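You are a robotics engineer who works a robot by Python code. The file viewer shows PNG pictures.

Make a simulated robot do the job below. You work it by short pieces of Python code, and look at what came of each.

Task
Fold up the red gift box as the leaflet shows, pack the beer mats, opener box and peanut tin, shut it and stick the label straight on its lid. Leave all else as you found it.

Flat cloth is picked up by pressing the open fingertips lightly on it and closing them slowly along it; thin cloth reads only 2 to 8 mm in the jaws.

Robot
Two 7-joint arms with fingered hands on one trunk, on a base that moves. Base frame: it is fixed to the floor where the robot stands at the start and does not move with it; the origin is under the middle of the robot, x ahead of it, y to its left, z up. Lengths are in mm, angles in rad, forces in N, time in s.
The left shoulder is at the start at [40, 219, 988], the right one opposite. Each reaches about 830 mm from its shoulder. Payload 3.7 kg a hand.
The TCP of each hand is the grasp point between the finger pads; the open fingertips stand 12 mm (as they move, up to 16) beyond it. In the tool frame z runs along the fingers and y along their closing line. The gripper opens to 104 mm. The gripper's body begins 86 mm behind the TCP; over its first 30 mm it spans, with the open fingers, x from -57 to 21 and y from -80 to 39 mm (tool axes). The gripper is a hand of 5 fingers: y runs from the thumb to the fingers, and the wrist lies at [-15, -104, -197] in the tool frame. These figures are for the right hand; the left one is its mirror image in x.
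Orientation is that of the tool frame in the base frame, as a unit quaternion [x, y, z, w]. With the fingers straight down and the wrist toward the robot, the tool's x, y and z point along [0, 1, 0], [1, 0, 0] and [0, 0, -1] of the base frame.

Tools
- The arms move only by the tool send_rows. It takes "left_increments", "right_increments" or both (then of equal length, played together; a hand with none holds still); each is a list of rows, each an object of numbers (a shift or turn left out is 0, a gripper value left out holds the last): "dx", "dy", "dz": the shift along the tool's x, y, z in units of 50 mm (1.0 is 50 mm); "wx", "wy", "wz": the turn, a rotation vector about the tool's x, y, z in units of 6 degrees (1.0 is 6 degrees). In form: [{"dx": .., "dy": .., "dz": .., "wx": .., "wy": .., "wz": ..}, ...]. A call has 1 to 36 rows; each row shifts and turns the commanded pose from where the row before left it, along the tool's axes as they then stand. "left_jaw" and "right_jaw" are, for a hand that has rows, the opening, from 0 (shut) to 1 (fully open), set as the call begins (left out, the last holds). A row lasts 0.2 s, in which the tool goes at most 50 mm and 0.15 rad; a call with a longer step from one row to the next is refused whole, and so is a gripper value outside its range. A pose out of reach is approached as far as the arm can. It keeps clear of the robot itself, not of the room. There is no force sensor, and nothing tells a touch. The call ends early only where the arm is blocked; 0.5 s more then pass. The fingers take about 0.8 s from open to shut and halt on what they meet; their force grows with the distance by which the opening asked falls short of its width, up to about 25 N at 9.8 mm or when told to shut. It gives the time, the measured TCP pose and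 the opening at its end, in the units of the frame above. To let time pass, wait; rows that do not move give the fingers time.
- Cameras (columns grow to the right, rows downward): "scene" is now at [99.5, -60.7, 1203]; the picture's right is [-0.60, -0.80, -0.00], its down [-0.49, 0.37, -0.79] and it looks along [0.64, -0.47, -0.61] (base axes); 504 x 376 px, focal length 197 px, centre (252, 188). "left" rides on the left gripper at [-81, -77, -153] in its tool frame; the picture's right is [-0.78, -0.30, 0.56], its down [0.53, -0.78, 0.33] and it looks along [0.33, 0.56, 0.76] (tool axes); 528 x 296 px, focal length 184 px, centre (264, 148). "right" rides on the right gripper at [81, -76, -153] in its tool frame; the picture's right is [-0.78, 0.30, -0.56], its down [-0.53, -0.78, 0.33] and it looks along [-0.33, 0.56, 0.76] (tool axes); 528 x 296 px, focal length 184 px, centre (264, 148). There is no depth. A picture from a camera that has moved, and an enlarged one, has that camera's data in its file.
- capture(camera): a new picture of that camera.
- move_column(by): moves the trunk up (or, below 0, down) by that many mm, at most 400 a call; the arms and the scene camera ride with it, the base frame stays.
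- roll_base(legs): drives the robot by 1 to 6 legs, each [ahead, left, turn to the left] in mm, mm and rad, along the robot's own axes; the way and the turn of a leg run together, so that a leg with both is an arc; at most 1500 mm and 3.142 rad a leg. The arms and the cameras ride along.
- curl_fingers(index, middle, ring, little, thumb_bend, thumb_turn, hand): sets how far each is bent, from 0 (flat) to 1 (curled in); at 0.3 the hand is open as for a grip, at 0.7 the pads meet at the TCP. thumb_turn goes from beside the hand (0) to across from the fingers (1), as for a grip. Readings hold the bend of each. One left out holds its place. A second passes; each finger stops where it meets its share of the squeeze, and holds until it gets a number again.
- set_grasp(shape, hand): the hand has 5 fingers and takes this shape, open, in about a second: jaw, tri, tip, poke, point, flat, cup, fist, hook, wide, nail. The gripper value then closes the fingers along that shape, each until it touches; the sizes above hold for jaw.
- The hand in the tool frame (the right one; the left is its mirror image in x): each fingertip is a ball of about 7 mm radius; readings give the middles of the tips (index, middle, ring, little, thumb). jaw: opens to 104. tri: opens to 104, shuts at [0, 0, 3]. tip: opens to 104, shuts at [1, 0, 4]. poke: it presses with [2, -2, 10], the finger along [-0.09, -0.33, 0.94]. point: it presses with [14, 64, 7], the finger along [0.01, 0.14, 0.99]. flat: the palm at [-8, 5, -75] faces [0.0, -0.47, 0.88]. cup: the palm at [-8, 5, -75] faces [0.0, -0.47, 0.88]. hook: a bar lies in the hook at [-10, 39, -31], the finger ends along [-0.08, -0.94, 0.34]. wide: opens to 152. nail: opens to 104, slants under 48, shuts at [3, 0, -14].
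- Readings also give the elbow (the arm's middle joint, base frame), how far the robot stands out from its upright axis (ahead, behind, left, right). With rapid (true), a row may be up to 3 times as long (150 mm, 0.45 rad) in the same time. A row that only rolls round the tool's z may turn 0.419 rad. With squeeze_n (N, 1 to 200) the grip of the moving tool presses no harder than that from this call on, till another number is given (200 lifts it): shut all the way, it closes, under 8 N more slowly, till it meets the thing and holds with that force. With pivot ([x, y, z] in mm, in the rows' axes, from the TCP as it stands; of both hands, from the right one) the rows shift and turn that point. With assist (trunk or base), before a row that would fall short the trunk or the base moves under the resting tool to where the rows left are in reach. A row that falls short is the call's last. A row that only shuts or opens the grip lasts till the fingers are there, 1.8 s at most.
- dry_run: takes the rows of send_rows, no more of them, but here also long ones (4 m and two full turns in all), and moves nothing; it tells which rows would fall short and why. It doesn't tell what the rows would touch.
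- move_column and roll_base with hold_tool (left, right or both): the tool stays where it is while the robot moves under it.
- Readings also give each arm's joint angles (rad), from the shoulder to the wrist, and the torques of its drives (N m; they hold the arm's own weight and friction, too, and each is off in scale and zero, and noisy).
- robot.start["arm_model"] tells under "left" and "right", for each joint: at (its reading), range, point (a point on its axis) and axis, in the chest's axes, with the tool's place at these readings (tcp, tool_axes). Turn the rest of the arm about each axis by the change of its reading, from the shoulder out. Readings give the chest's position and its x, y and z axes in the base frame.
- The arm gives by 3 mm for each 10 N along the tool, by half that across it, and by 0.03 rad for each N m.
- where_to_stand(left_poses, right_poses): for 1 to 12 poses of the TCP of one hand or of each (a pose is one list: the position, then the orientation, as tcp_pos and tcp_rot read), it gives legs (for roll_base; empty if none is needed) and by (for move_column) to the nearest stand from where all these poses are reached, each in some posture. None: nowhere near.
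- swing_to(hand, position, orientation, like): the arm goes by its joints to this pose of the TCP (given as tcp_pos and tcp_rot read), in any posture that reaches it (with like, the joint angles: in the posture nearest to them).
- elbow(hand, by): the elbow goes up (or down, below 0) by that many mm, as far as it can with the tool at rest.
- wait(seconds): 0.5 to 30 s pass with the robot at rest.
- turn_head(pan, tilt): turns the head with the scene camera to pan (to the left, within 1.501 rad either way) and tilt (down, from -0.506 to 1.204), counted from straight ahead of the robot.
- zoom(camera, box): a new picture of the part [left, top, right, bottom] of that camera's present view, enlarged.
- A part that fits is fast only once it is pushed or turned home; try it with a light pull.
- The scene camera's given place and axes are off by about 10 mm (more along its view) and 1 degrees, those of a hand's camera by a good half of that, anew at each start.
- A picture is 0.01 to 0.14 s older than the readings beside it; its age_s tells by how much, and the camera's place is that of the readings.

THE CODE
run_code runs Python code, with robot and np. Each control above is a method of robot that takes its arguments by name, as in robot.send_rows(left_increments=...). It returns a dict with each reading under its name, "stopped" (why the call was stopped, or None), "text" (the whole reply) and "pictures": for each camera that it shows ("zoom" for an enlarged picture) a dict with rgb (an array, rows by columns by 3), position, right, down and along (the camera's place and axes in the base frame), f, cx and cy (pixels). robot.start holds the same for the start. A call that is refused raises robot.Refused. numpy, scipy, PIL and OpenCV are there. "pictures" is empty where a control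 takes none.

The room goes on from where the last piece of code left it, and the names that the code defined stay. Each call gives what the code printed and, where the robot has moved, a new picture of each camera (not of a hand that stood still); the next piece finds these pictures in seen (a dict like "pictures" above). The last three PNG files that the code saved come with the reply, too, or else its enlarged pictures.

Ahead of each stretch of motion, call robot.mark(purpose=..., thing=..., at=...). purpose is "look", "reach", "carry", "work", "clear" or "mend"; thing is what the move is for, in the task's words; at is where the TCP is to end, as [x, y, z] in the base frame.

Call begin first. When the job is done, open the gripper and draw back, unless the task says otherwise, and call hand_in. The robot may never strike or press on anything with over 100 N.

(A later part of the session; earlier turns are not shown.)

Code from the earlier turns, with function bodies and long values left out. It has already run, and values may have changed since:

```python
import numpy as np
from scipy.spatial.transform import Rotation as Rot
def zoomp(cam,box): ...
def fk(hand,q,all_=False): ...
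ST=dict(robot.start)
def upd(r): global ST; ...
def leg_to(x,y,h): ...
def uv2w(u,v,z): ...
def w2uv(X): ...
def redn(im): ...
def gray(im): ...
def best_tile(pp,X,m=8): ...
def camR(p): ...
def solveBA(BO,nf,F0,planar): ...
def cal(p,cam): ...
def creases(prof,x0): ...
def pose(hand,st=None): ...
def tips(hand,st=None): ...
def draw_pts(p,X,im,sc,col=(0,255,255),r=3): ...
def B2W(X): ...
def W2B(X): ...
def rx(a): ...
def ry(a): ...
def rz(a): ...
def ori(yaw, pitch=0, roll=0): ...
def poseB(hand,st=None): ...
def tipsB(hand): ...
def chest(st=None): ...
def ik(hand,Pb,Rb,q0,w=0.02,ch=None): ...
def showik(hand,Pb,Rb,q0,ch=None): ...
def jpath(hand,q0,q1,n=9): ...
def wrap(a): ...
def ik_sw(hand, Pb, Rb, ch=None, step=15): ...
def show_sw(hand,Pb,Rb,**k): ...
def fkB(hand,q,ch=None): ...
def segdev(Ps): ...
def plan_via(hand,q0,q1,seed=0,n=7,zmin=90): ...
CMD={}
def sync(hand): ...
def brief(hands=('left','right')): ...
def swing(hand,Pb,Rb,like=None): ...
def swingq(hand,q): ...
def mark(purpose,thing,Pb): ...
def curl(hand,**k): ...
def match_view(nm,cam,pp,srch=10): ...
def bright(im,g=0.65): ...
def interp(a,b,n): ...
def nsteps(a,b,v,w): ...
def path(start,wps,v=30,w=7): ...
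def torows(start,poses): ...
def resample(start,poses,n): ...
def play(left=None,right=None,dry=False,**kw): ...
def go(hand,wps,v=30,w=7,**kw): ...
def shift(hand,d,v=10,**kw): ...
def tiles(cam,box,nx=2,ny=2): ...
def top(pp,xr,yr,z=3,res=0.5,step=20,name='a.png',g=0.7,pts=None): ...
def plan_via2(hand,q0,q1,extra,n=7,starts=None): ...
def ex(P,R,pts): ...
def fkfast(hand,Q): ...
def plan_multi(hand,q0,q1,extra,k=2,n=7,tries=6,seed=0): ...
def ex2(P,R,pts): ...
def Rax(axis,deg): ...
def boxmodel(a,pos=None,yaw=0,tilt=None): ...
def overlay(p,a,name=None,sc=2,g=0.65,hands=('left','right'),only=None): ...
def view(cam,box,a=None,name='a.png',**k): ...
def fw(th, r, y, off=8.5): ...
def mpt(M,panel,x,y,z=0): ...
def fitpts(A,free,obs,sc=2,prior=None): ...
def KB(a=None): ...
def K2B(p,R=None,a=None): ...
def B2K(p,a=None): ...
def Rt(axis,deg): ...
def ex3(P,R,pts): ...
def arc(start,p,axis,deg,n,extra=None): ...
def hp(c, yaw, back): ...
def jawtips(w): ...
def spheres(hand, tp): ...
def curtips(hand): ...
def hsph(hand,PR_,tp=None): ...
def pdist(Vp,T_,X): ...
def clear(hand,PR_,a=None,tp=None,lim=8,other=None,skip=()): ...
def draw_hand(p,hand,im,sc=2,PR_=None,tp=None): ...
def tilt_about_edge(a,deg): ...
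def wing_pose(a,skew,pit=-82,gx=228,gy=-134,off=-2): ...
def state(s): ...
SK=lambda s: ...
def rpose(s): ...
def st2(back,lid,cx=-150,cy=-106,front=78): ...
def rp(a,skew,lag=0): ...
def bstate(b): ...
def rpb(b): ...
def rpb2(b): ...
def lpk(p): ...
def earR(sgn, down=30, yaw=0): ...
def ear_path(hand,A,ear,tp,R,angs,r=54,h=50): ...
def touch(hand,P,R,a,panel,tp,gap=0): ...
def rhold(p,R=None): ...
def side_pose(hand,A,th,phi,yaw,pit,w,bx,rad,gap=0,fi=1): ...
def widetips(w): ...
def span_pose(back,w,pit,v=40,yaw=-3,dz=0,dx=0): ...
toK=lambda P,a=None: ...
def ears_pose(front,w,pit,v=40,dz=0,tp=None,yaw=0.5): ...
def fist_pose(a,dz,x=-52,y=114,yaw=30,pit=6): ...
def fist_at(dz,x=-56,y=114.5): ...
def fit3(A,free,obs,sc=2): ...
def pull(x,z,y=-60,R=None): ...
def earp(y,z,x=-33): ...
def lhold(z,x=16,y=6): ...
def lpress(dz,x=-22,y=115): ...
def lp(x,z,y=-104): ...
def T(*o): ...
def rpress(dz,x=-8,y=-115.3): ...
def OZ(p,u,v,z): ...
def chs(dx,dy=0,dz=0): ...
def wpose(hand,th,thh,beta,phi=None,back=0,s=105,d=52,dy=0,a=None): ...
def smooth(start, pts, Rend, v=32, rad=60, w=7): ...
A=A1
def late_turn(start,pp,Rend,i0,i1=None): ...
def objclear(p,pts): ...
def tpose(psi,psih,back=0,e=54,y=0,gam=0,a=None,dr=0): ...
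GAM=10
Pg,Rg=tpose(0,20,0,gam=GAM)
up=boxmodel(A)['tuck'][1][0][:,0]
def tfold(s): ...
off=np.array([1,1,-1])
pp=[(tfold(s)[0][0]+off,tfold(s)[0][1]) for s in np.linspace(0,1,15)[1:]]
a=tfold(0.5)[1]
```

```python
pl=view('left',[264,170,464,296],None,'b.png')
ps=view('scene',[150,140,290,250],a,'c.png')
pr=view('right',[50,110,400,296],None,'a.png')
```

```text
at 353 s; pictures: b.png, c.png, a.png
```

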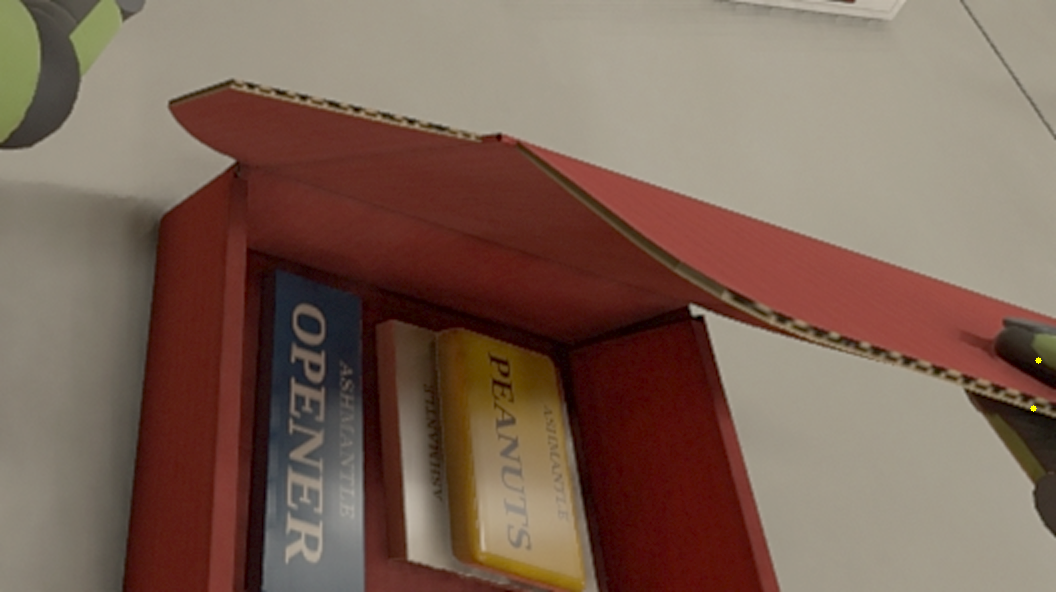

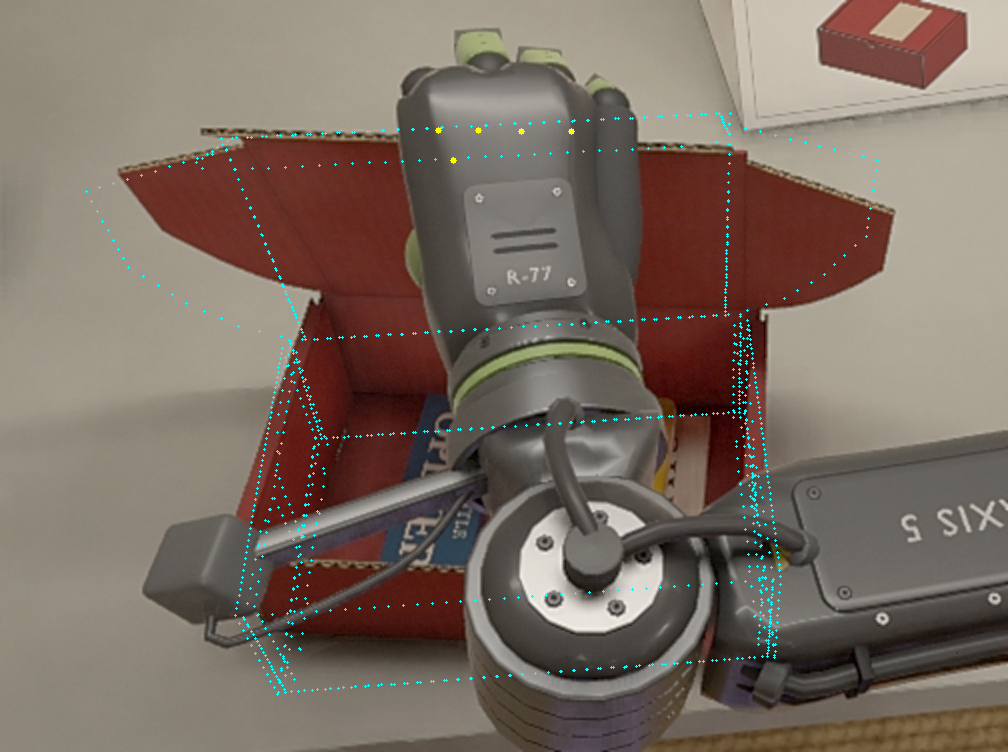

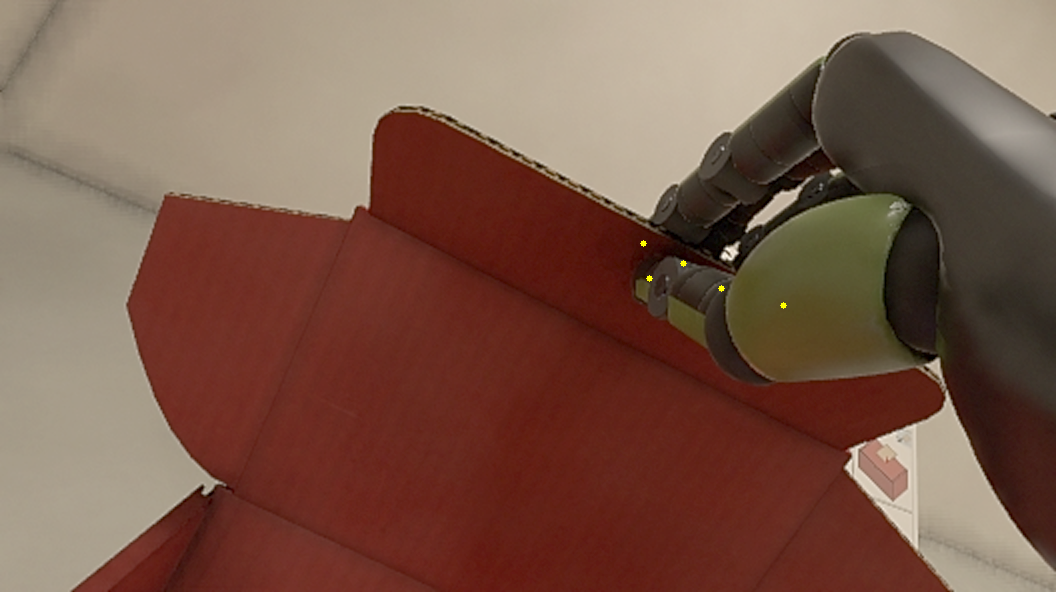

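```python
a0=dict(a); 
a1=fitpts(a0,['x','y','yaw','tilt','lid','tuck'],[(pl,'wL',272,176,233,82),(pl,'wL',218,176,169,102),(pl,'lid',302,108.5,500,136),(pl,'back',153,116.5,240,163),(pl,'back',153,-116.5,692,305),(pl,'base',76,120,160,220),
 (ps,'wL',272,176,120,171),(ps,'wR',272,-176,894,213),(ps,'wR',218,-176,883,269),(ps,'lid',302,-108.5,745,152),(ps,'back',153,116.5,318,291),(ps,'back',153,-116.5,764,309),
 (pr,'wL',272,176,167,194),(pr,'wL',218,176,128,303),(pr,'lid',302,108.5,359,206),(pr,'lid',302,-108.5,850,455),(pr,'tuck',373,84,425,111),(pl,'tuck',373,84,735,300)])
ps=view('scene',[150,140,290,250],a1,'c.png'); pl=view('left',[264,170,464,296],a1,'b.png')
M=boxmodel(a1); Rt1,tt=M['tuck'][1]; print('tips on tuck',((tipsB('right')-tt)@Rt1-[302,0,0]).round(1))
```

```text
{'x': -4.0, 'y': -97.2, 'yaw': -9.6, 'tilt': -2.1, 'lid': 22.4, 'tuck': 27.9} res [1.5, 1.5, 1.6, 1.4, 1.4, 2.9, 2.1, 1.9, 2.2, 4.5, 1.7, 5.5, 3.2, 4.4, 2.3, 5.6, 4.0, 16.5]
tips on tuck [[ 57.8   7.   -2.7]
 [ 56.6  -8.3  -3.6]
 [ 54.1 -24.6  -4. ]
 [ 60.6 -45.   -4.3]
 [ 57.1   1.1   8.6]]
at 353 s; pictures: c.png, b.png
```

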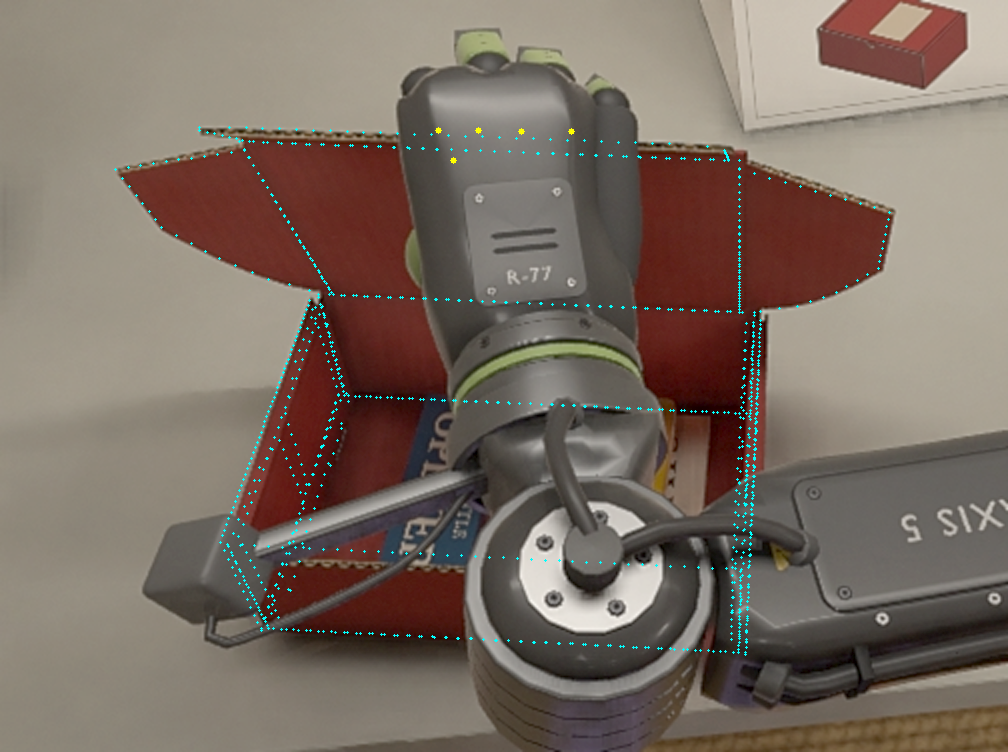

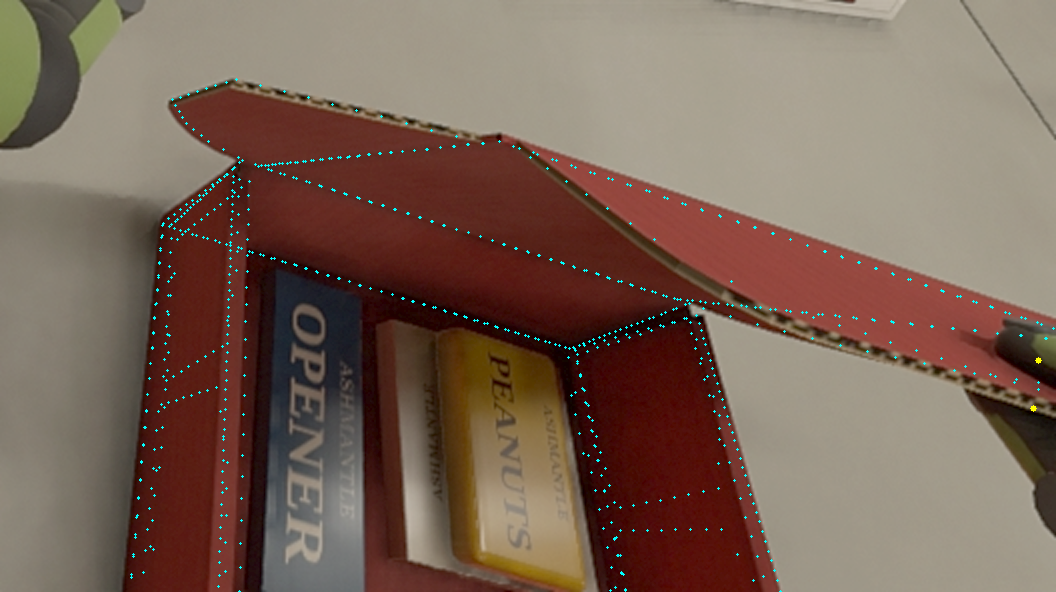

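```python
a2=fitpts(dict(a1,tilt=0),['x','y','yaw','lid','tuck'],[(pl,'wL',272,176,233,82),(pl,'wL',218,176,169,102),(pl,'lid',302,108.5,500,136),(pl,'back',153,116.5,240,163),(pl,'back',153,-116.5,692,305),(pl,'base',76,120,160,220),
 (ps,'wL',272,176,120,171),(ps,'wR',272,-176,894,213),(ps,'wR',218,-176,883,269),(ps,'lid',302,-108.5,745,152),(ps,'back',153,116.5,318,291),(ps,'back',153,-116.5,764,309),
 (pr,'wL',272,176,167,194),(pr,'wL',218,176,128,303),(pr,'lid',302,108.5,359,206),(pr,'lid',302,-108.5,850,455),(pr,'tuck',373,84,425,111)])
A=dict(a2)
def tp2(phi,psi,lead,yawh=0):
    P=mpt(boxmodel(dict(A,lid=phi,tuck=psi)),'tuck',302+57,1)
    R=tpose(psi,psi+lead,gam=GAM,a=dict(A,lid=phi,yaw=yawh))[1]
    return P-R[:,2]*3.5,R
Pn,Rn=poseB('right'); cur=tp2(A['lid'],A['tuck'],12,-1.8); corr=Pn-cur[0]; print(corr,np.degrees(Rot.from_matrix(cur[1].T@Rn).magnitude()))
ff=CMD['right'][0]-Pn; print(ff)
steps=[(15,30,16),(8,33,20),(2,38,22),(-2,46,22),(-3,55,22),(-3,64,20),(-3,72,18)]
pp=[]
for i,(phi,psi,ld) in enumerate(steps):
    P,R=tp2(phi,psi,ld,0); f=min(1,(i+1)/3); pp.append((P+corr+ff*(1-f)+np.array([1.5,0,-9])*f,R)); print(pp[-1][0].round(),clear('right',pp[-1],dict(A,lid=phi,tuck=psi),lim=10,skip=('tuck',)))
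play(right=pp,dry=True)
```

```text
{'x': -2.4, 'y': -97.6, 'yaw': -9.5, 'lid': 21.2, 'tuck': 31.1} res [2.5, 2.1, 4.7, 2.4, 1.6, 2.8, 3.8, 1.5, 2.0, 4.8, 1.0, 5.1, 2.8, 4.3, 2.0, 3.3, 1.7]
[ 5.  -0.6 -0.7] 1.1451268196545876
[ 3.6 -2.6 -9.2]
[  18. -102.  263.] {}
[  38. -105.  268.] {}
[  54. -107.  269.] {}
[  61. -108.  266.] {}
[  57. -107.  259.] {}
[  52. -106.  252.] {}
[  48. -106.  245.] {}
every row is in reach
right fingertips at the last pose, as now bent (base frame): [[616.0, -308.0, 1031.0], [611.0, -323.0, 1031.0], [606.0, -339.0, 1029.0], [591.0, -354.0, 1030.0], [611.0, -311.0, 1019.0]]
at 353 s; pictures: scene
```

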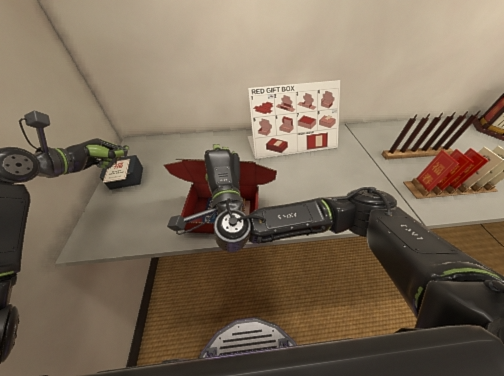

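```python
r=play(right=pp); brief(('right',))
a=dict(A,lid=-3,tuck=72)
pl=view('left',[264,130,528,296],a,'b.png')
ps=view('scene',[150,130,300,250],a,'c.png')
pr=view('right',[50,110,400,296],a,'a.png')
```

```text
right tcp [  45. -105.  250.] dev [-3.1  0.8  5.5] 0.5deg elbow [-210.2 -435.6  243.1] w 0.1 bend [0.69, 0.71, 0.71, 0.71, 0.69, 1.0]
   q [1.01, 0.28, -1.69, 1.64, -1.15, -1.44, 1.92] tq [10.38, -1.72, 4.15, 1.98, 0.02, 0.0, 0.25]
   tips [[49.9, -98.8, 254.4], [50.5, -114.2, 253.9], [49.8, -130.6, 252.7], [41.6, -149.7, 254.1], [45.8, -103.6, 243.3]]
at 355 s; pictures: scene, right, b.png, c.png, a.png
```

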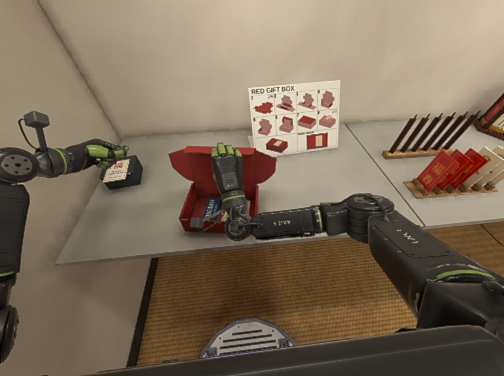

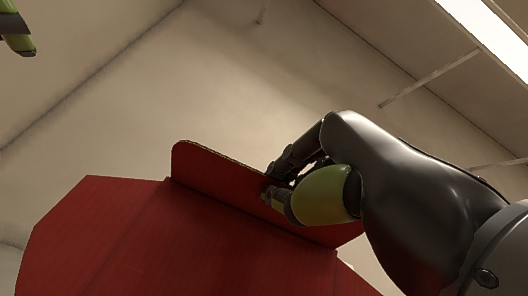

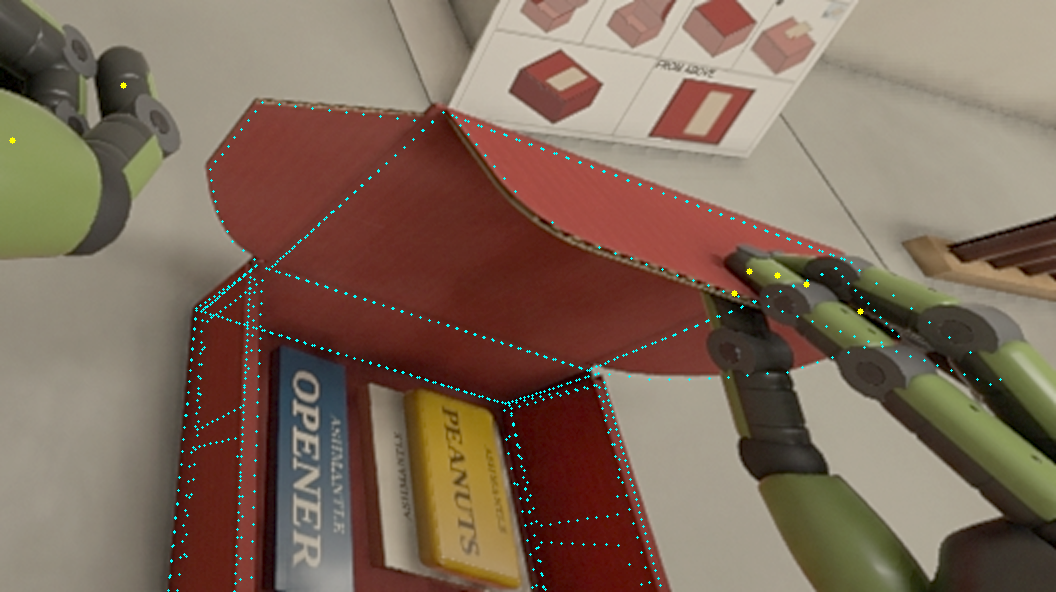

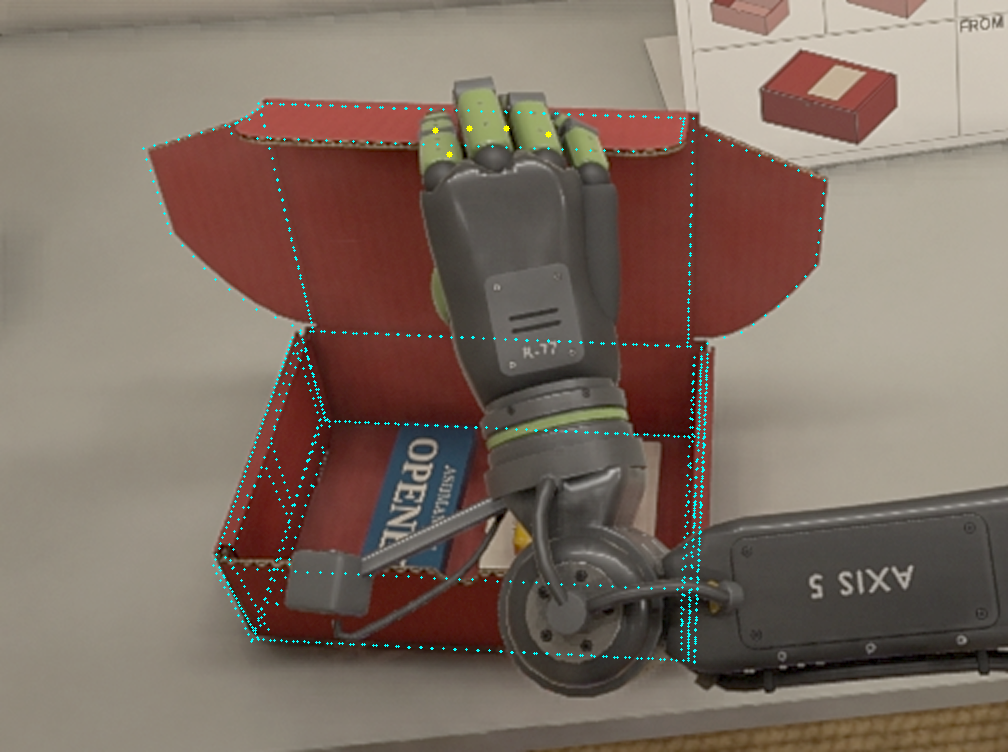

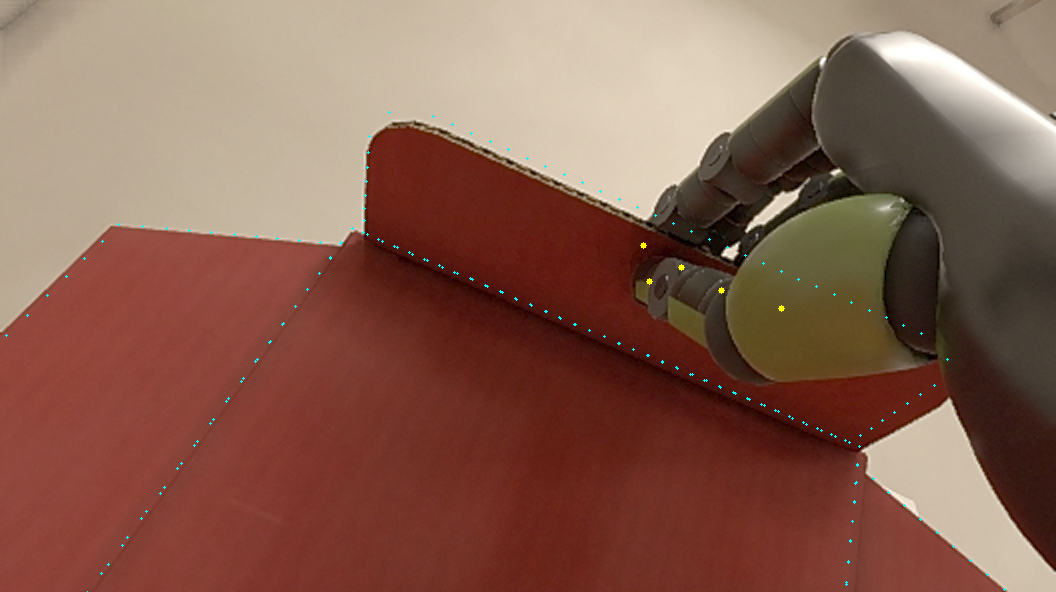

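```python
steps=[(-3.5,80,13),(-4,88,8),(-4,96,2),(-4,104,-5)]
pp=[]
for i,(phi,psi,ld) in enumerate(steps):
    P,R=tp2(phi,psi,ld,0); pp.append((P+corr*[0.6,1,1]+np.array([2.5,0,-8]),R)); print(pp[-1][0].round(),clear('right',pp[-1],dict(A,lid=phi,tuck=psi),lim=20,skip=('tuck',)))
r=play(right=pp); brief(('right',))
a=dict(A,lid=-4,tuck=104)
pl=view('left',[264,130,528,296],a,'b.png')
ps=view('scene',[150,130,300,250],a,'c.png')
pr=view('right',[50,110,400,296],a,'a.png')
```

```text
[  46. -106.  238.] {}
[  45. -105.  231.] {}
[  44. -105.  223.] {'front:wrist': 13}
[  45. -105.  215.] {'front:wrist': 6, 'feR:wrist': 17, 'sR:wrist': 19, 'tR:wrist': 18, 'iR:wrist': 18}
right tcp [  42.8 -104.5  220.4] dev [-1.8  0.8  5.7] 0.4deg elbow [-216.5 -416.3  227.6] w 0.1 bend [0.7, 0.71, 0.71, 0.71, 0.7, 1.0]
   q [0.96, 0.22, -1.77, 1.43, -1.33, -1.53, 2.07] tq [9.73, -1.92, 3.64, 1.84, 0.23, 0.12, 0.31]
   tips [[45.9, -98.6, 223.3], [47.4, -115.3, 224.7], [48.3, -132.2, 224.4], [39.4, -148.6, 224.1], [45.5, -103.8, 211.9]]
at 356 s; pictures: scene, right, b.png, c.png, a.png
```

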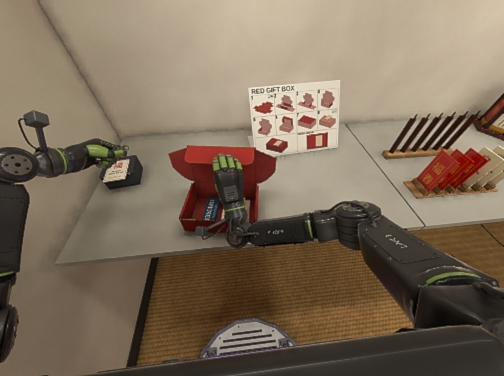

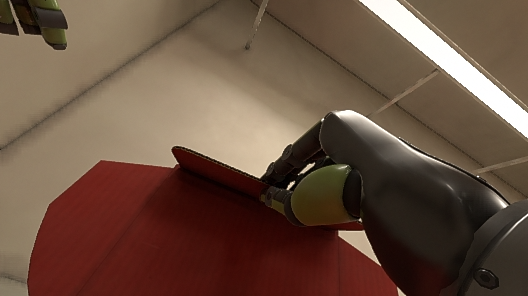

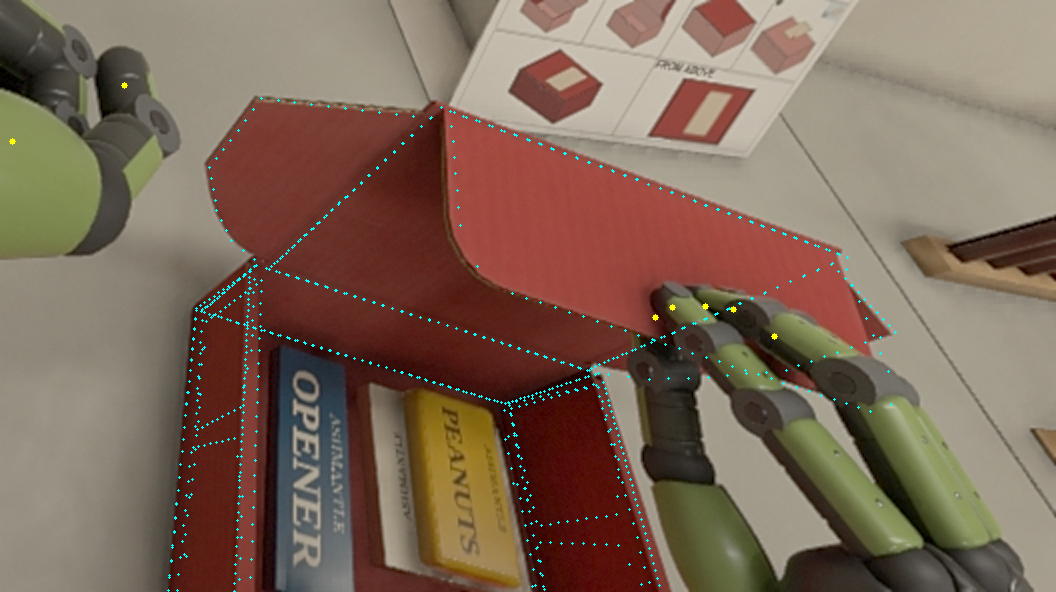

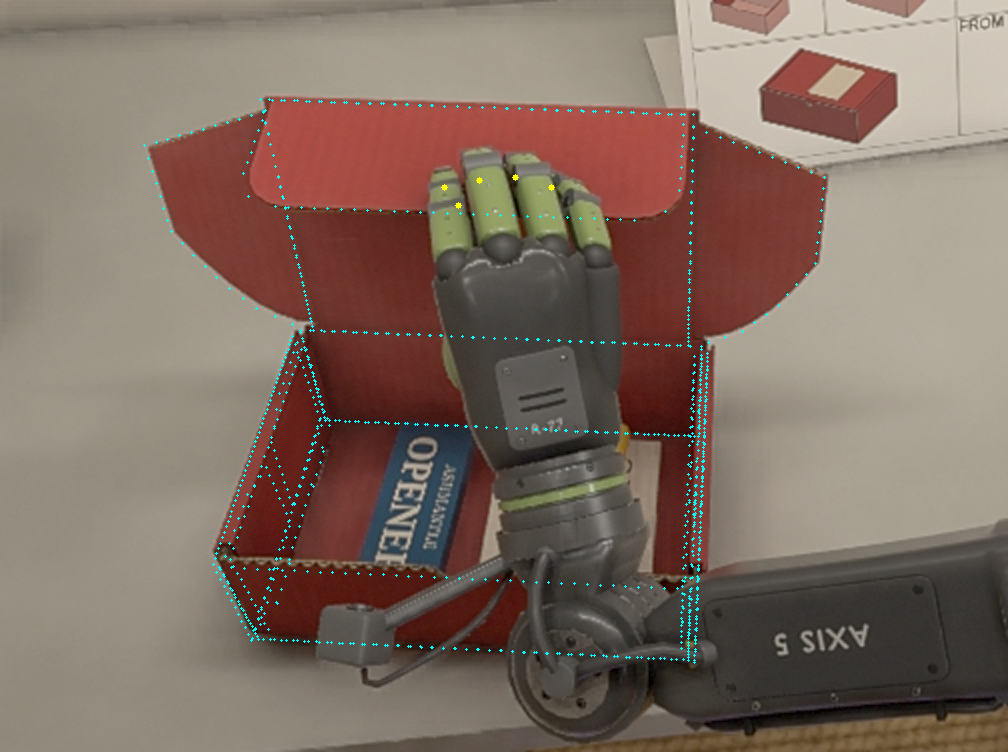

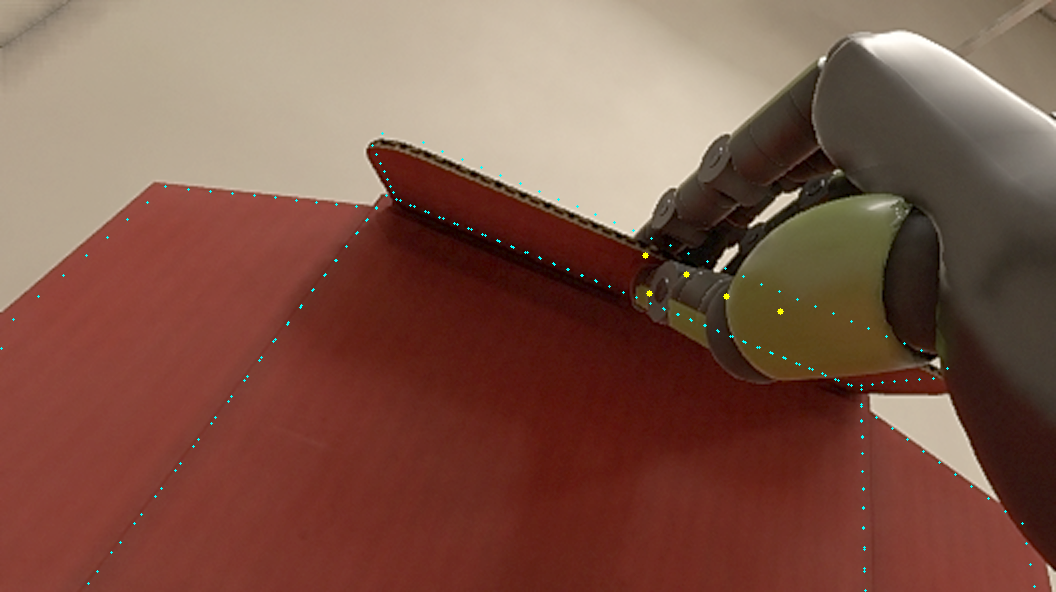

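```python
pp=[]
for (phi,psi,ld,dz) in [(-4,98,-2,-6),(-3,88,2,-4),(-2,78,5,-2),(-2,72,6,0)]:
    P,R=tp2(phi,psi,ld,0); pp.append((P+corr*[0.6,1,1]+np.array([1,0,dz]),R))
P,R=pp[-1]
pp+=[(P-R[:,2]*18,R),(P-R[:,2]*42+[0,-8,0],R)]
mark('clear','tuck flap of the red gift box',pp[-1][0])
r=play(right=pp,right_jaw=0.5); brief(('right',))
a=dict(A,lid=-1,tuck=63)
pl=view('left',[264,130,528,296],a,'b.png')
ps=view('scene',[150,130,300,250],a,'c.png')
pr=view('right',[0,110,400,296],a,'a.png')
```

```text
right tcp [   3.1 -119.8  268.8] dev [-0.3  0.8  2.4] 0.5deg elbow [-215.3 -465.4  252.9] w 51.9 bend [0.5, 0.5, 0.5, 0.5, 0.5, 1.0]
   q [1.02, 0.37, -1.63, 1.97, -0.92, -1.5, 1.68] tq [11.56, -1.35, 5.51, 2.95, -1.05, -0.13, 0.01]
   tips [[15.8, -114.2, 299.2], [18.6, -129.6, 298.9], [17.8, -147.4, 298.9], [10.5, -164.3, 304.5], [-4.6, -119.3, 235.2]]
at 358 s; pictures: scene, right, b.png, c.png, a.png
```

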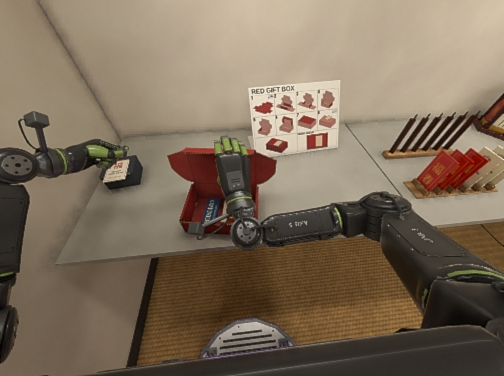

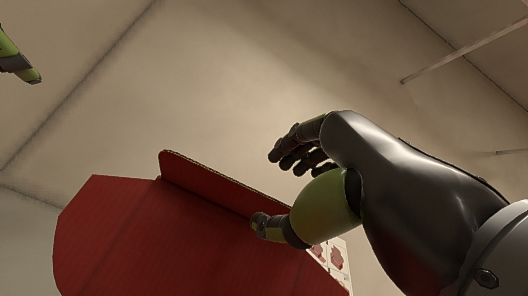

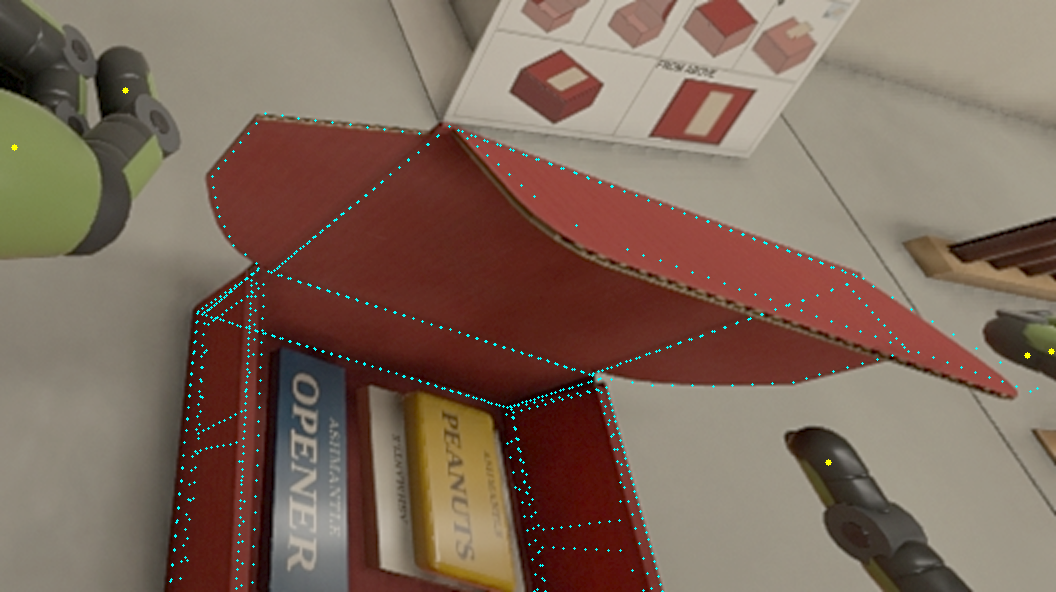

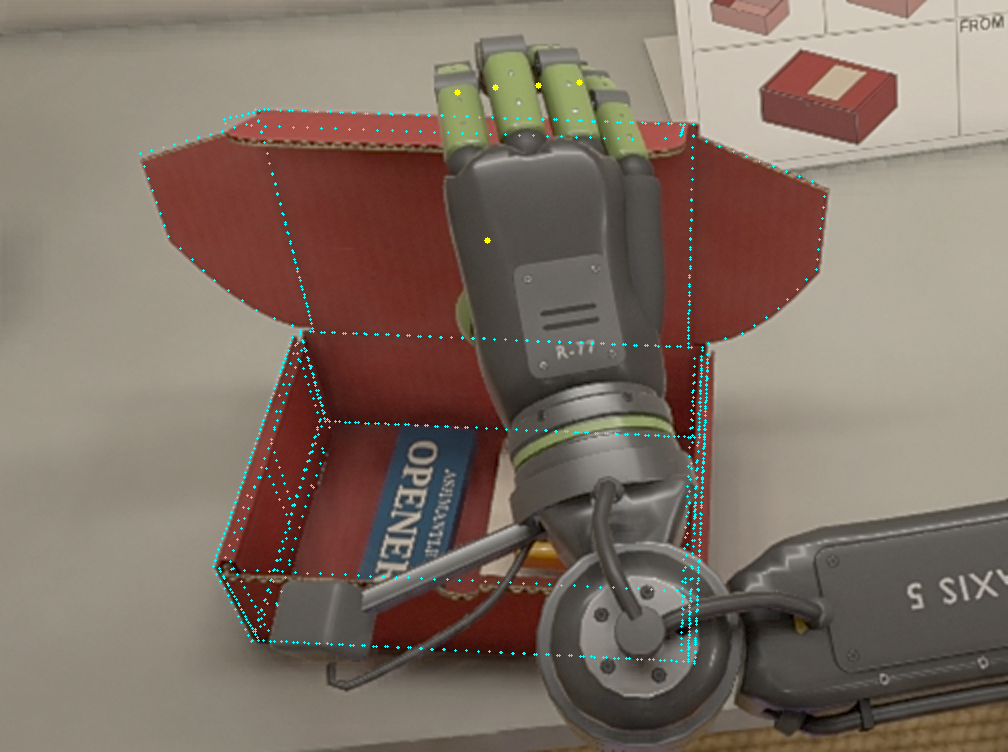

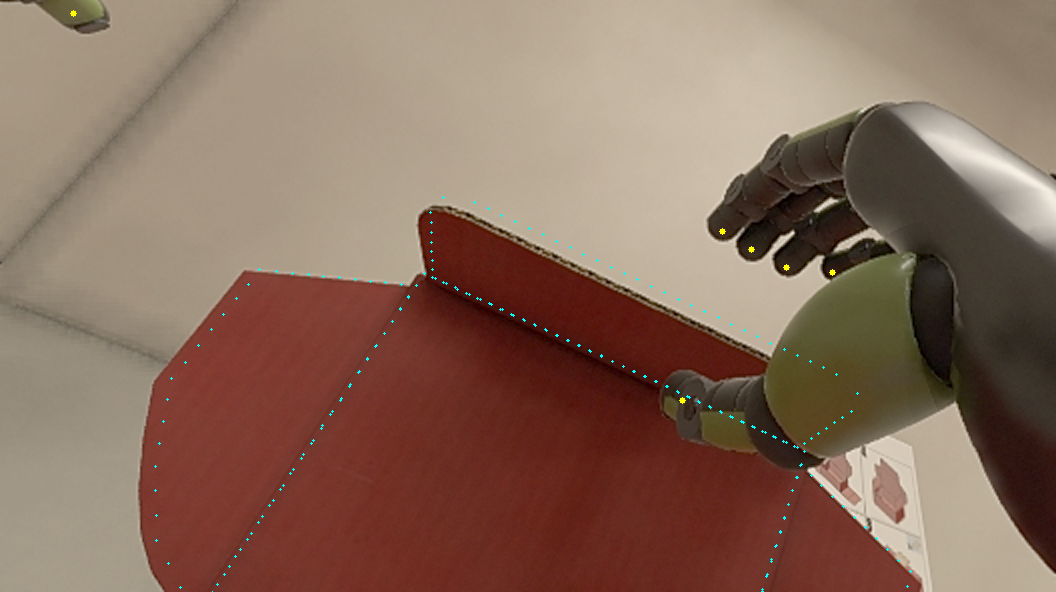

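```python
A=fitpts(dict(A,lid=-1,tuck=72),['x','y','yaw','lid','tuck','wL','wR'],[(pl,'wL',272,176,257,116),(pl,'wL',218,176,206,177),(pl,'lid',302,108.5,443,124),(pl,'lid',302,-108.5,860,273),(pl,'back',153,-116.5,598,376),(pl,'base',76,120,196,308),
 (ps,'wL',272,176,141,158),(ps,'wR',272,-176,829,189),(ps,'wR',218,-176,819,271),(ps,'lid',302,-108.5,697,124),(ps,'front',-152,116.5,216,569),(ps,'front',-76,116.5,256,641),(ps,'tuck',373,84,272,142),
 (pr,'wL',272,176,245,271),(pr,'wL',218,176,154,380),(pr,'lid',302,108.5,419,275),(pr,'tuck',373,84,470,218)])
mark('reach','wings of the red gift box lid',wpose('left',3,20,35)[0])
r=upd(robot.set_grasp(shape='tip',hand='left')); print(ST['left_fingertips'],ST['left_bend'],ST['left_width'])
pr=view('right',[0,0,200,150],None,'a.png'); pl=view('left',[100,60,400,296],None,'b.png')
```

```text
{'x': -1.8, 'y': -96.8, 'yaw': -9.4, 'lid': -1.5, 'tuck': 70.0, 'wL': 2.6, 'wR': 7.0} res [2.9, 3.3, 1.3, 0.6, 0.7, 2.7, 2.7, 3.1, 2.8, 2.9, 1.0, 1.0, 8.7, 4.4, 3.9, 2.5, 3.7]
[[-1.7, 56.4, 2.5], [8.6, -6.0, -48.1], [24.8, -7.7, -55.9], [36.1, -9.0, -62.7], [-2.3, -56.7, 1.2]] [0.33, 0.94, 0.96, 0.97, 0.35, 0.96] 90.5
at 360 s; pictures: scene, left, a.png, b.png
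```

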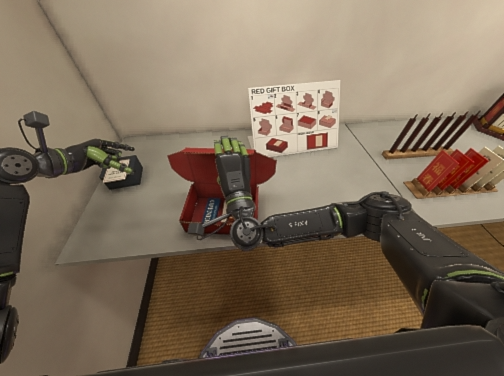

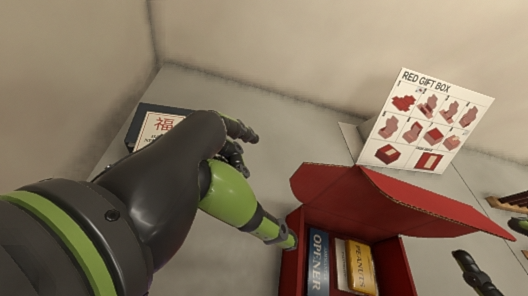

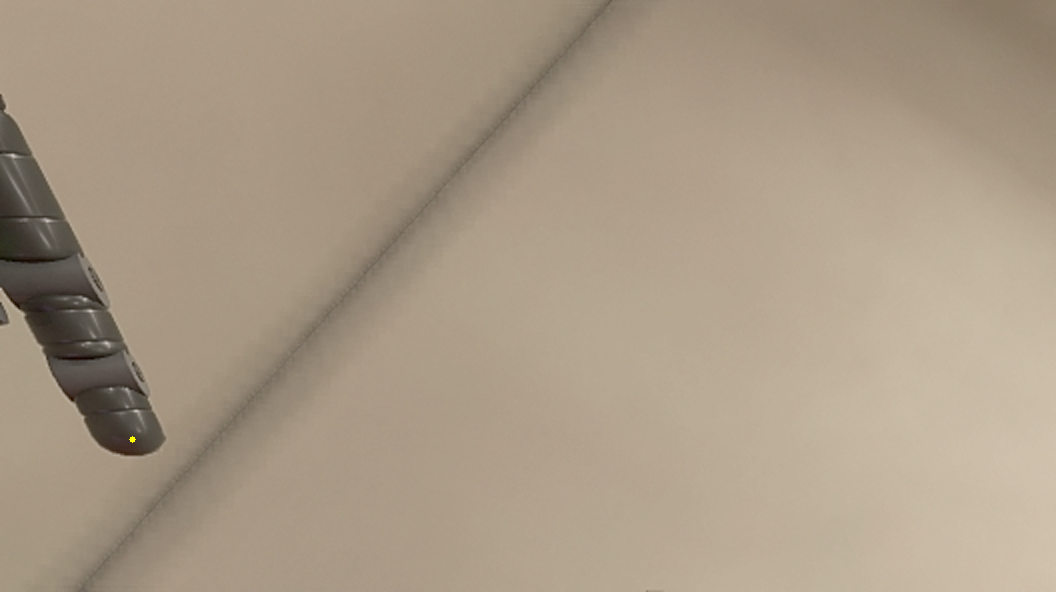

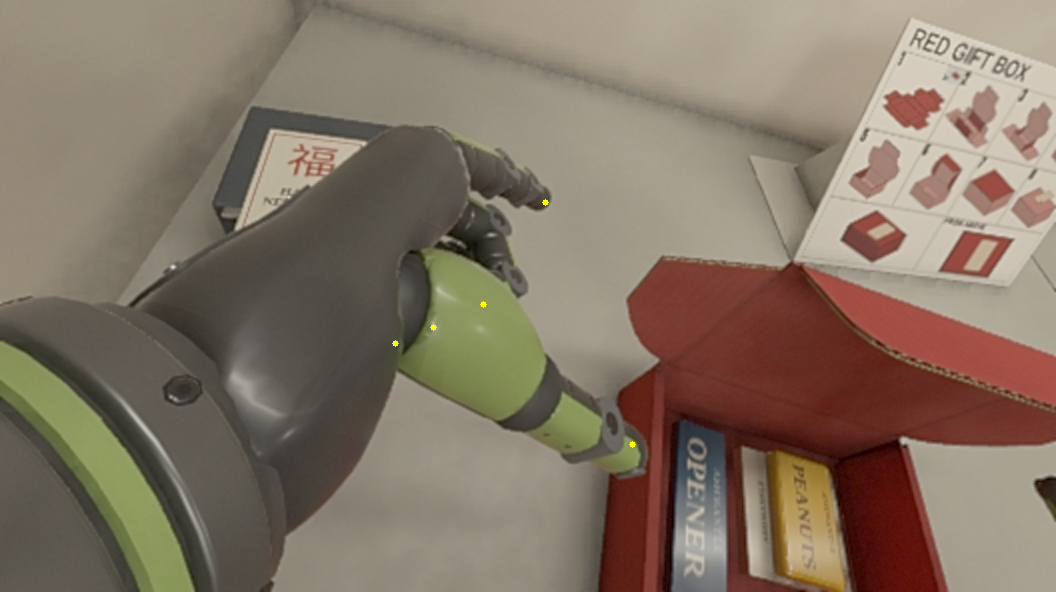

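```python
def tiptips(w): 
    return np.array([[1.5,7+w/2,4],[-8.6,-6,-48],[-24.8,-7.7,-56],[-36,-9,-62.7],[1.5,-7-w/2,3]])
def wp(hand,th,m,beta,phi=None,back=0,s=104,d=52,dy=0,a=None):
    a=dict(a or A); sg=1 if hand=='left' else -1; k='wL' if sg>0 else 'wR'
    if phi is not None: a['lid']=phi
    a[k]=th; M=boxmodel(a); P=mpt(M,k,153+s,sg*(108.5+d)); Rw=M[k][1][0]; b=np.radians(beta); mm=np.radians(m)
    z0=np.array([-np.sin(b),-sg*np.cos(b),0]); n=np.array([0,0,1.])
    z=z0*np.cos(mm)+n*np.sin(mm); y=-n*np.cos(mm)+z0*np.sin(mm)   # m>0: hand lags
    R=Rw@np.c_[np.cross(y,z),y,z]
    return P-R[:,2]*3.5-Rw@z0*back-sg*dy*KB(a)[0][:,1],R
for b0,b1 in ((30,52),(20,45)):
  print('=====',b0,b1)
  qs={'left':ST['left_joint angles'],'right':[0.4,0.3,0.1,2.0,0.74,-1.3,1.0]}
  for th,m,be,phi in ((4,-15,b0,-1),(45,5,b0,-1),(94,28,b0,-1),(94,28,(b0+b1)/2,22),(94,28,b1,45)):
    a=dict(A,lid=phi,wL=th,wR=th); PL=wp('left',th,m,be,phi); PR=wp('right',th,m,be,phi)
    SL=hsph('left',PL,tiptips(3))[0]; SR=hsph('right',PR,tiptips(3))[0]
    print((th,m,be,phi),PL[0].round(),PR[0].round())
    for h,Pp_,o,k in (('left',PL,SR,'wL'),('right',PR,SL,'wR')):
        c=clear(h,Pp_,a,tp=tiptips(3),lim=12,other=o); c={x:v for x,v in c.items() if not (x.startswith(k) and ('index' in x or 'thumb' in x) and v>-2)}
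        print('   ',c,end=' '); qs[h]=showik(h,*Pp_,qs[h])
```

```text
===== 30 52
(4, -15, 30, -1) [110.  50. 188.] [  56. -272.  188.]
    {'wL:middle': 6} left [0.56, 0.47, -0.12, 1.44, 1.23, -1.0, 0.46] err 0.0 0.0 elbow [-299.3  216.6  176.7] wrist [-21.2 211.8 270.2]
    {'wR:middle': 6} right [0.27, 0.15, -0.05, 1.95, 0.47, -1.05, 0.95] err 0.0 0.0 elbow [-365.6 -408.8  112.4] wrist [-119.6 -382.8  270.1]
(45, 5, 30, -1) [ 74.  40. 191.] [  25. -251.  191.]
    {'wL:middle': 10} left [0.37, 0.27, -0.0, 1.89, 0.53, -1.21, 1.11] err 0.0 0.0 elbow [-337.1  160.5  130.1] wrist [-96.5 139.2 296.8]
    {'wR:middle': 10} right [0.19, -0.2, -0.15, 2.14, -0.24, -1.29, 1.3] err 0.0 0.0 elbow [-391.6 -298.5  107.5] wrist [-167.6 -289.8  296.8]
(94, 28, 30, -1) [ 51.   2. 192.] [  16. -208.  192.]
    {'wL:thumb_tip': -2} left [0.29, -0.08, -0.13, 2.07, -0.24, -1.41, 1.6] err 0.0 0.0 elbow [-356.4   45.4  111.5] wrist [-139.5   19.9  307.5]
    {'wR:thumb_tip': -2} right [0.21, -0.38, -0.44, 1.96, -0.91, -1.48, 1.98] err 0.0 0.0 elbow [-389.6 -237.1  127.8] wrist [-169.7 -163.1  307.5]
(94, 28, 41.0, 22) [ 13.   9. 166.] [ -22. -201.  166.]
    {'wL:thumb_tip': -2} left [-0.01, -0.05, -0.13, 2.17, -0.24, -1.01, 1.69] err 0.0 0.0 elbow [-449.4   58.1   91.3] wrist [-197.5   31.1  239.5]
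    {'wR:thumb_tip': -2} right [-0.01, -0.22, -0.61, 2.02, -1.06, -1.28, 2.29] err 0.0 0.0 elbow [-454.8 -281.2  102. ] wrist [-228.3 -155.   239.4]
(94, 28, 52, 45) [-13.  13. 127.] [ -48. -197.  127.]
    {'front:little': 10, 'feL:little': 10, 'wL:thumb_tip': -2, 'sL:little': 6, 'tL:little': 6, 'iL:little': 12} left [-0.23, -0.06, -0.08, 2.07, -0.27, -0.48, 1.77] err 0.0 0.0 elbow [-520.6   54.3   95.8] wrist [-233.6   39.1  155. ]
    {'front:little': 10, 'feR:little': 10, 'wR:thumb_tip': -2, 'sR:little': 6, 'tR:little': 6, 'iR:little': 12} right [-0.1, -0.05, -0.72, 1.9, -1.32, -1.14, 2.74] err 0.0 0.0 elbow [-487.2 -332.4   93.2] wrist [-265.  -151.   154.9]
===== 20 45
(4, -15, 20, -1) [110.  50. 187.] [  56. -272.  187.]
    {'wL:middle': 6, 'wL:ring': 12} left [0.52, 0.41, -0.03, 1.38, 1.34, -0.99, 0.41] err 0.0 0.0 elbow [-304.7  201.3  164.5] wrist [-22.6 222.1 242.9]
    {'wR:middle': 6, 'wR:ring': 12} right [0.21, 0.1, 0.02, 1.92, 0.59, -0.92, 0.92] err 0.0 0.0 elbow [-383.2 -394.1  104.9] wrist [-124.2 -392.1  242.8]
(45, 5, 20, -1) [ 73.  41. 190.] [  25. -251.  190.]
    {'wL:middle': 11} left [0.29, 0.16, 0.13, 1.87, 0.61, -1.07, 0.98] err 0.0 0.0 elbow [-358.1  127.   113.5] wrist [-107.   150.3  263.6]
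    {'wR:middle': 11} right [0.07, -0.36, -0.02, 2.14, -0.15, -1.01, 1.15] err 0.0 0.0 elbow [-429.2 -252.   113.6] wrist [-181.1 -297.   263.6]
(94, 28, 20, -1) [ 51.   2. 191.] [  16. -208.  191.]
    {'wL:thumb_tip': -2} left [0.16, -0.35, 0.05, 2.09, -0.26, -1.06, 1.33] err 0.0 0.0 elbow [-400.   -32.9  117.1] wrist [-156.8   21.8  272. ]
    {'wR:thumb_tip': -2} right [0.09, -0.38, -0.45, 1.96, -1.03, -1.23, 2.08] err 0.0 0.0 elbow [-425.7 -236.6  120.2] wrist [-186.8 -159.3  272. ]
(94, 28, 32.5, 22) [ 12.   9. 165.] [ -22. -201.  165.]
    {'wL:thumb_tip': -2} left [-0.1, -0.29, 0.03, 2.13, -0.12, -0.69, 1.37] err 0.0 0.0 elbow [-477.2  -13.3  103.4] wrist [-206.3   31.3  207. ]
    {'wR:thumb_tip': -2} right [-0.09, -0.23, -0.59, 1.96, -1.24, -1.08, 2.44] err 0.0 0.0 elbow [-479.4 -279.5  102.3] wrist [-236.6 -152.3  207. ]
(94, 28, 45, 45) [-13.  13. 126.] [ -48. -197.  126.]
    {'front:little': 5, 'front:little_tip': 12, 'feL:little': 6, 'wL:thumb_tip': -2, 'sL:little': 3, 'sL:little_tip': 12, 'sL:ring': 11, 'tL:little': 3, 'tL:ring': 11, 'iL:little': 9} left [-0.26, -0.19, 0.01, 1.99, -0.01, -0.24, 1.44] err 0.0 0.0 elbow [-527.2   17.7  101.8] wrist [-235.5   38.1  127.4]
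    {'front:little': 5, 'front:little_tip': 12, 'feR:little': 6, 'wR:thumb_tip': -2, 'sR:little': 3, 'sR:little_tip': 12, 'sR:ring': 11, 'tR:little': 3, 'tR:ring': 11, 'iR:little': 8} right [-0.13, -0.06, -0.7, 1.82, -1.51, -1.05, 2.92] err 0.0 0.0 elbow [-496.1 -329.1   94.2] wrist [-266.5 -149.3  127.3]
at 360 s; pictures: none, as the robot has not moved
```

```python
print(clear('right',CMD['right'],A,tp=tiptips(100),lim=14))
r=upd(robot.set_grasp(shape='tip',hand='right')); print(ST['right_fingertips'])
B0,B1=33,58
gL=wp('left',A['wL'],-15,B0); gR=wp('right',A['wR'],-15,B0)
preL=wp('left',A['wL'],-15,B0,back=45); preR=wp('right',A['wR'],-15,B0,back=50)
ppR=smooth(CMD['right'],[(-32,-170,265),(-20,-310,235),preR[0],gR[0]],gR[1],v=30,rad=40); ppR=late_turn(CMD['right'],ppR,gR[1],0,len(ppR)-3)
ppL=smooth(CMD['left'],[preL[0],gL[0]],gL[1],v=12,rad=30); ppL=late_turn(CMD['left'],ppL,gL[1],-1,len(ppL)-4)
print(len(ppR),len(ppL))
print([(i,clear('right',p,A,tp=tiptips(44),lim=14)) for i,p in enumerate(ppR) if clear('right',p,A,tp=tiptips(44),lim=14)])
print([(i,clear('left',p,A,tp=tiptips(44),lim=14)) for i,p in enumerate(ppL) if clear('left',p,A,tp=tiptips(44),lim=14)])
print(max(np.degrees(Rot.from_matrix(a_[1].T@b_[1]).magnitude()) for a_,b_ in zip(ppR,ppR[1:])))
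play(left=ppL,right=ppR,dry=True)
```

```text
{}
[[-0.3, 57.5, 1.8], [-9.1, -4.1, -44.3], [-24.8, -7.8, -49.5], [-36.0, -8.7, -57.8], [-0.3, -59.1, 2.1]]
12 12
[(11, {'wR:middle': 6, 'wR:ring': 14})]
[(10, {'wL:middle': 10}), (11, {'wL:middle': 6, 'wL:ring': 14})]
8.330520854058905
every row is in reach
left fingertips at the last pose, as now bent (base frame): [[777.0, -203.0, 970.0], [727.0, -144.0, 987.0], [728.0, -128.0, 979.0], [730.0, -116.0, 972.0], [664.0, -175.0, 964.0]]
right fingertips at the last pose, as now bent (base frame): [[601.0, -513.0, 972.0], [525.0, -496.0, 989.0], [512.0, -503.0, 979.0], [502.0, -511.0, 974.0], [522.0, -425.0, 966.0]]
at 363 s; pictures: scene, right
```

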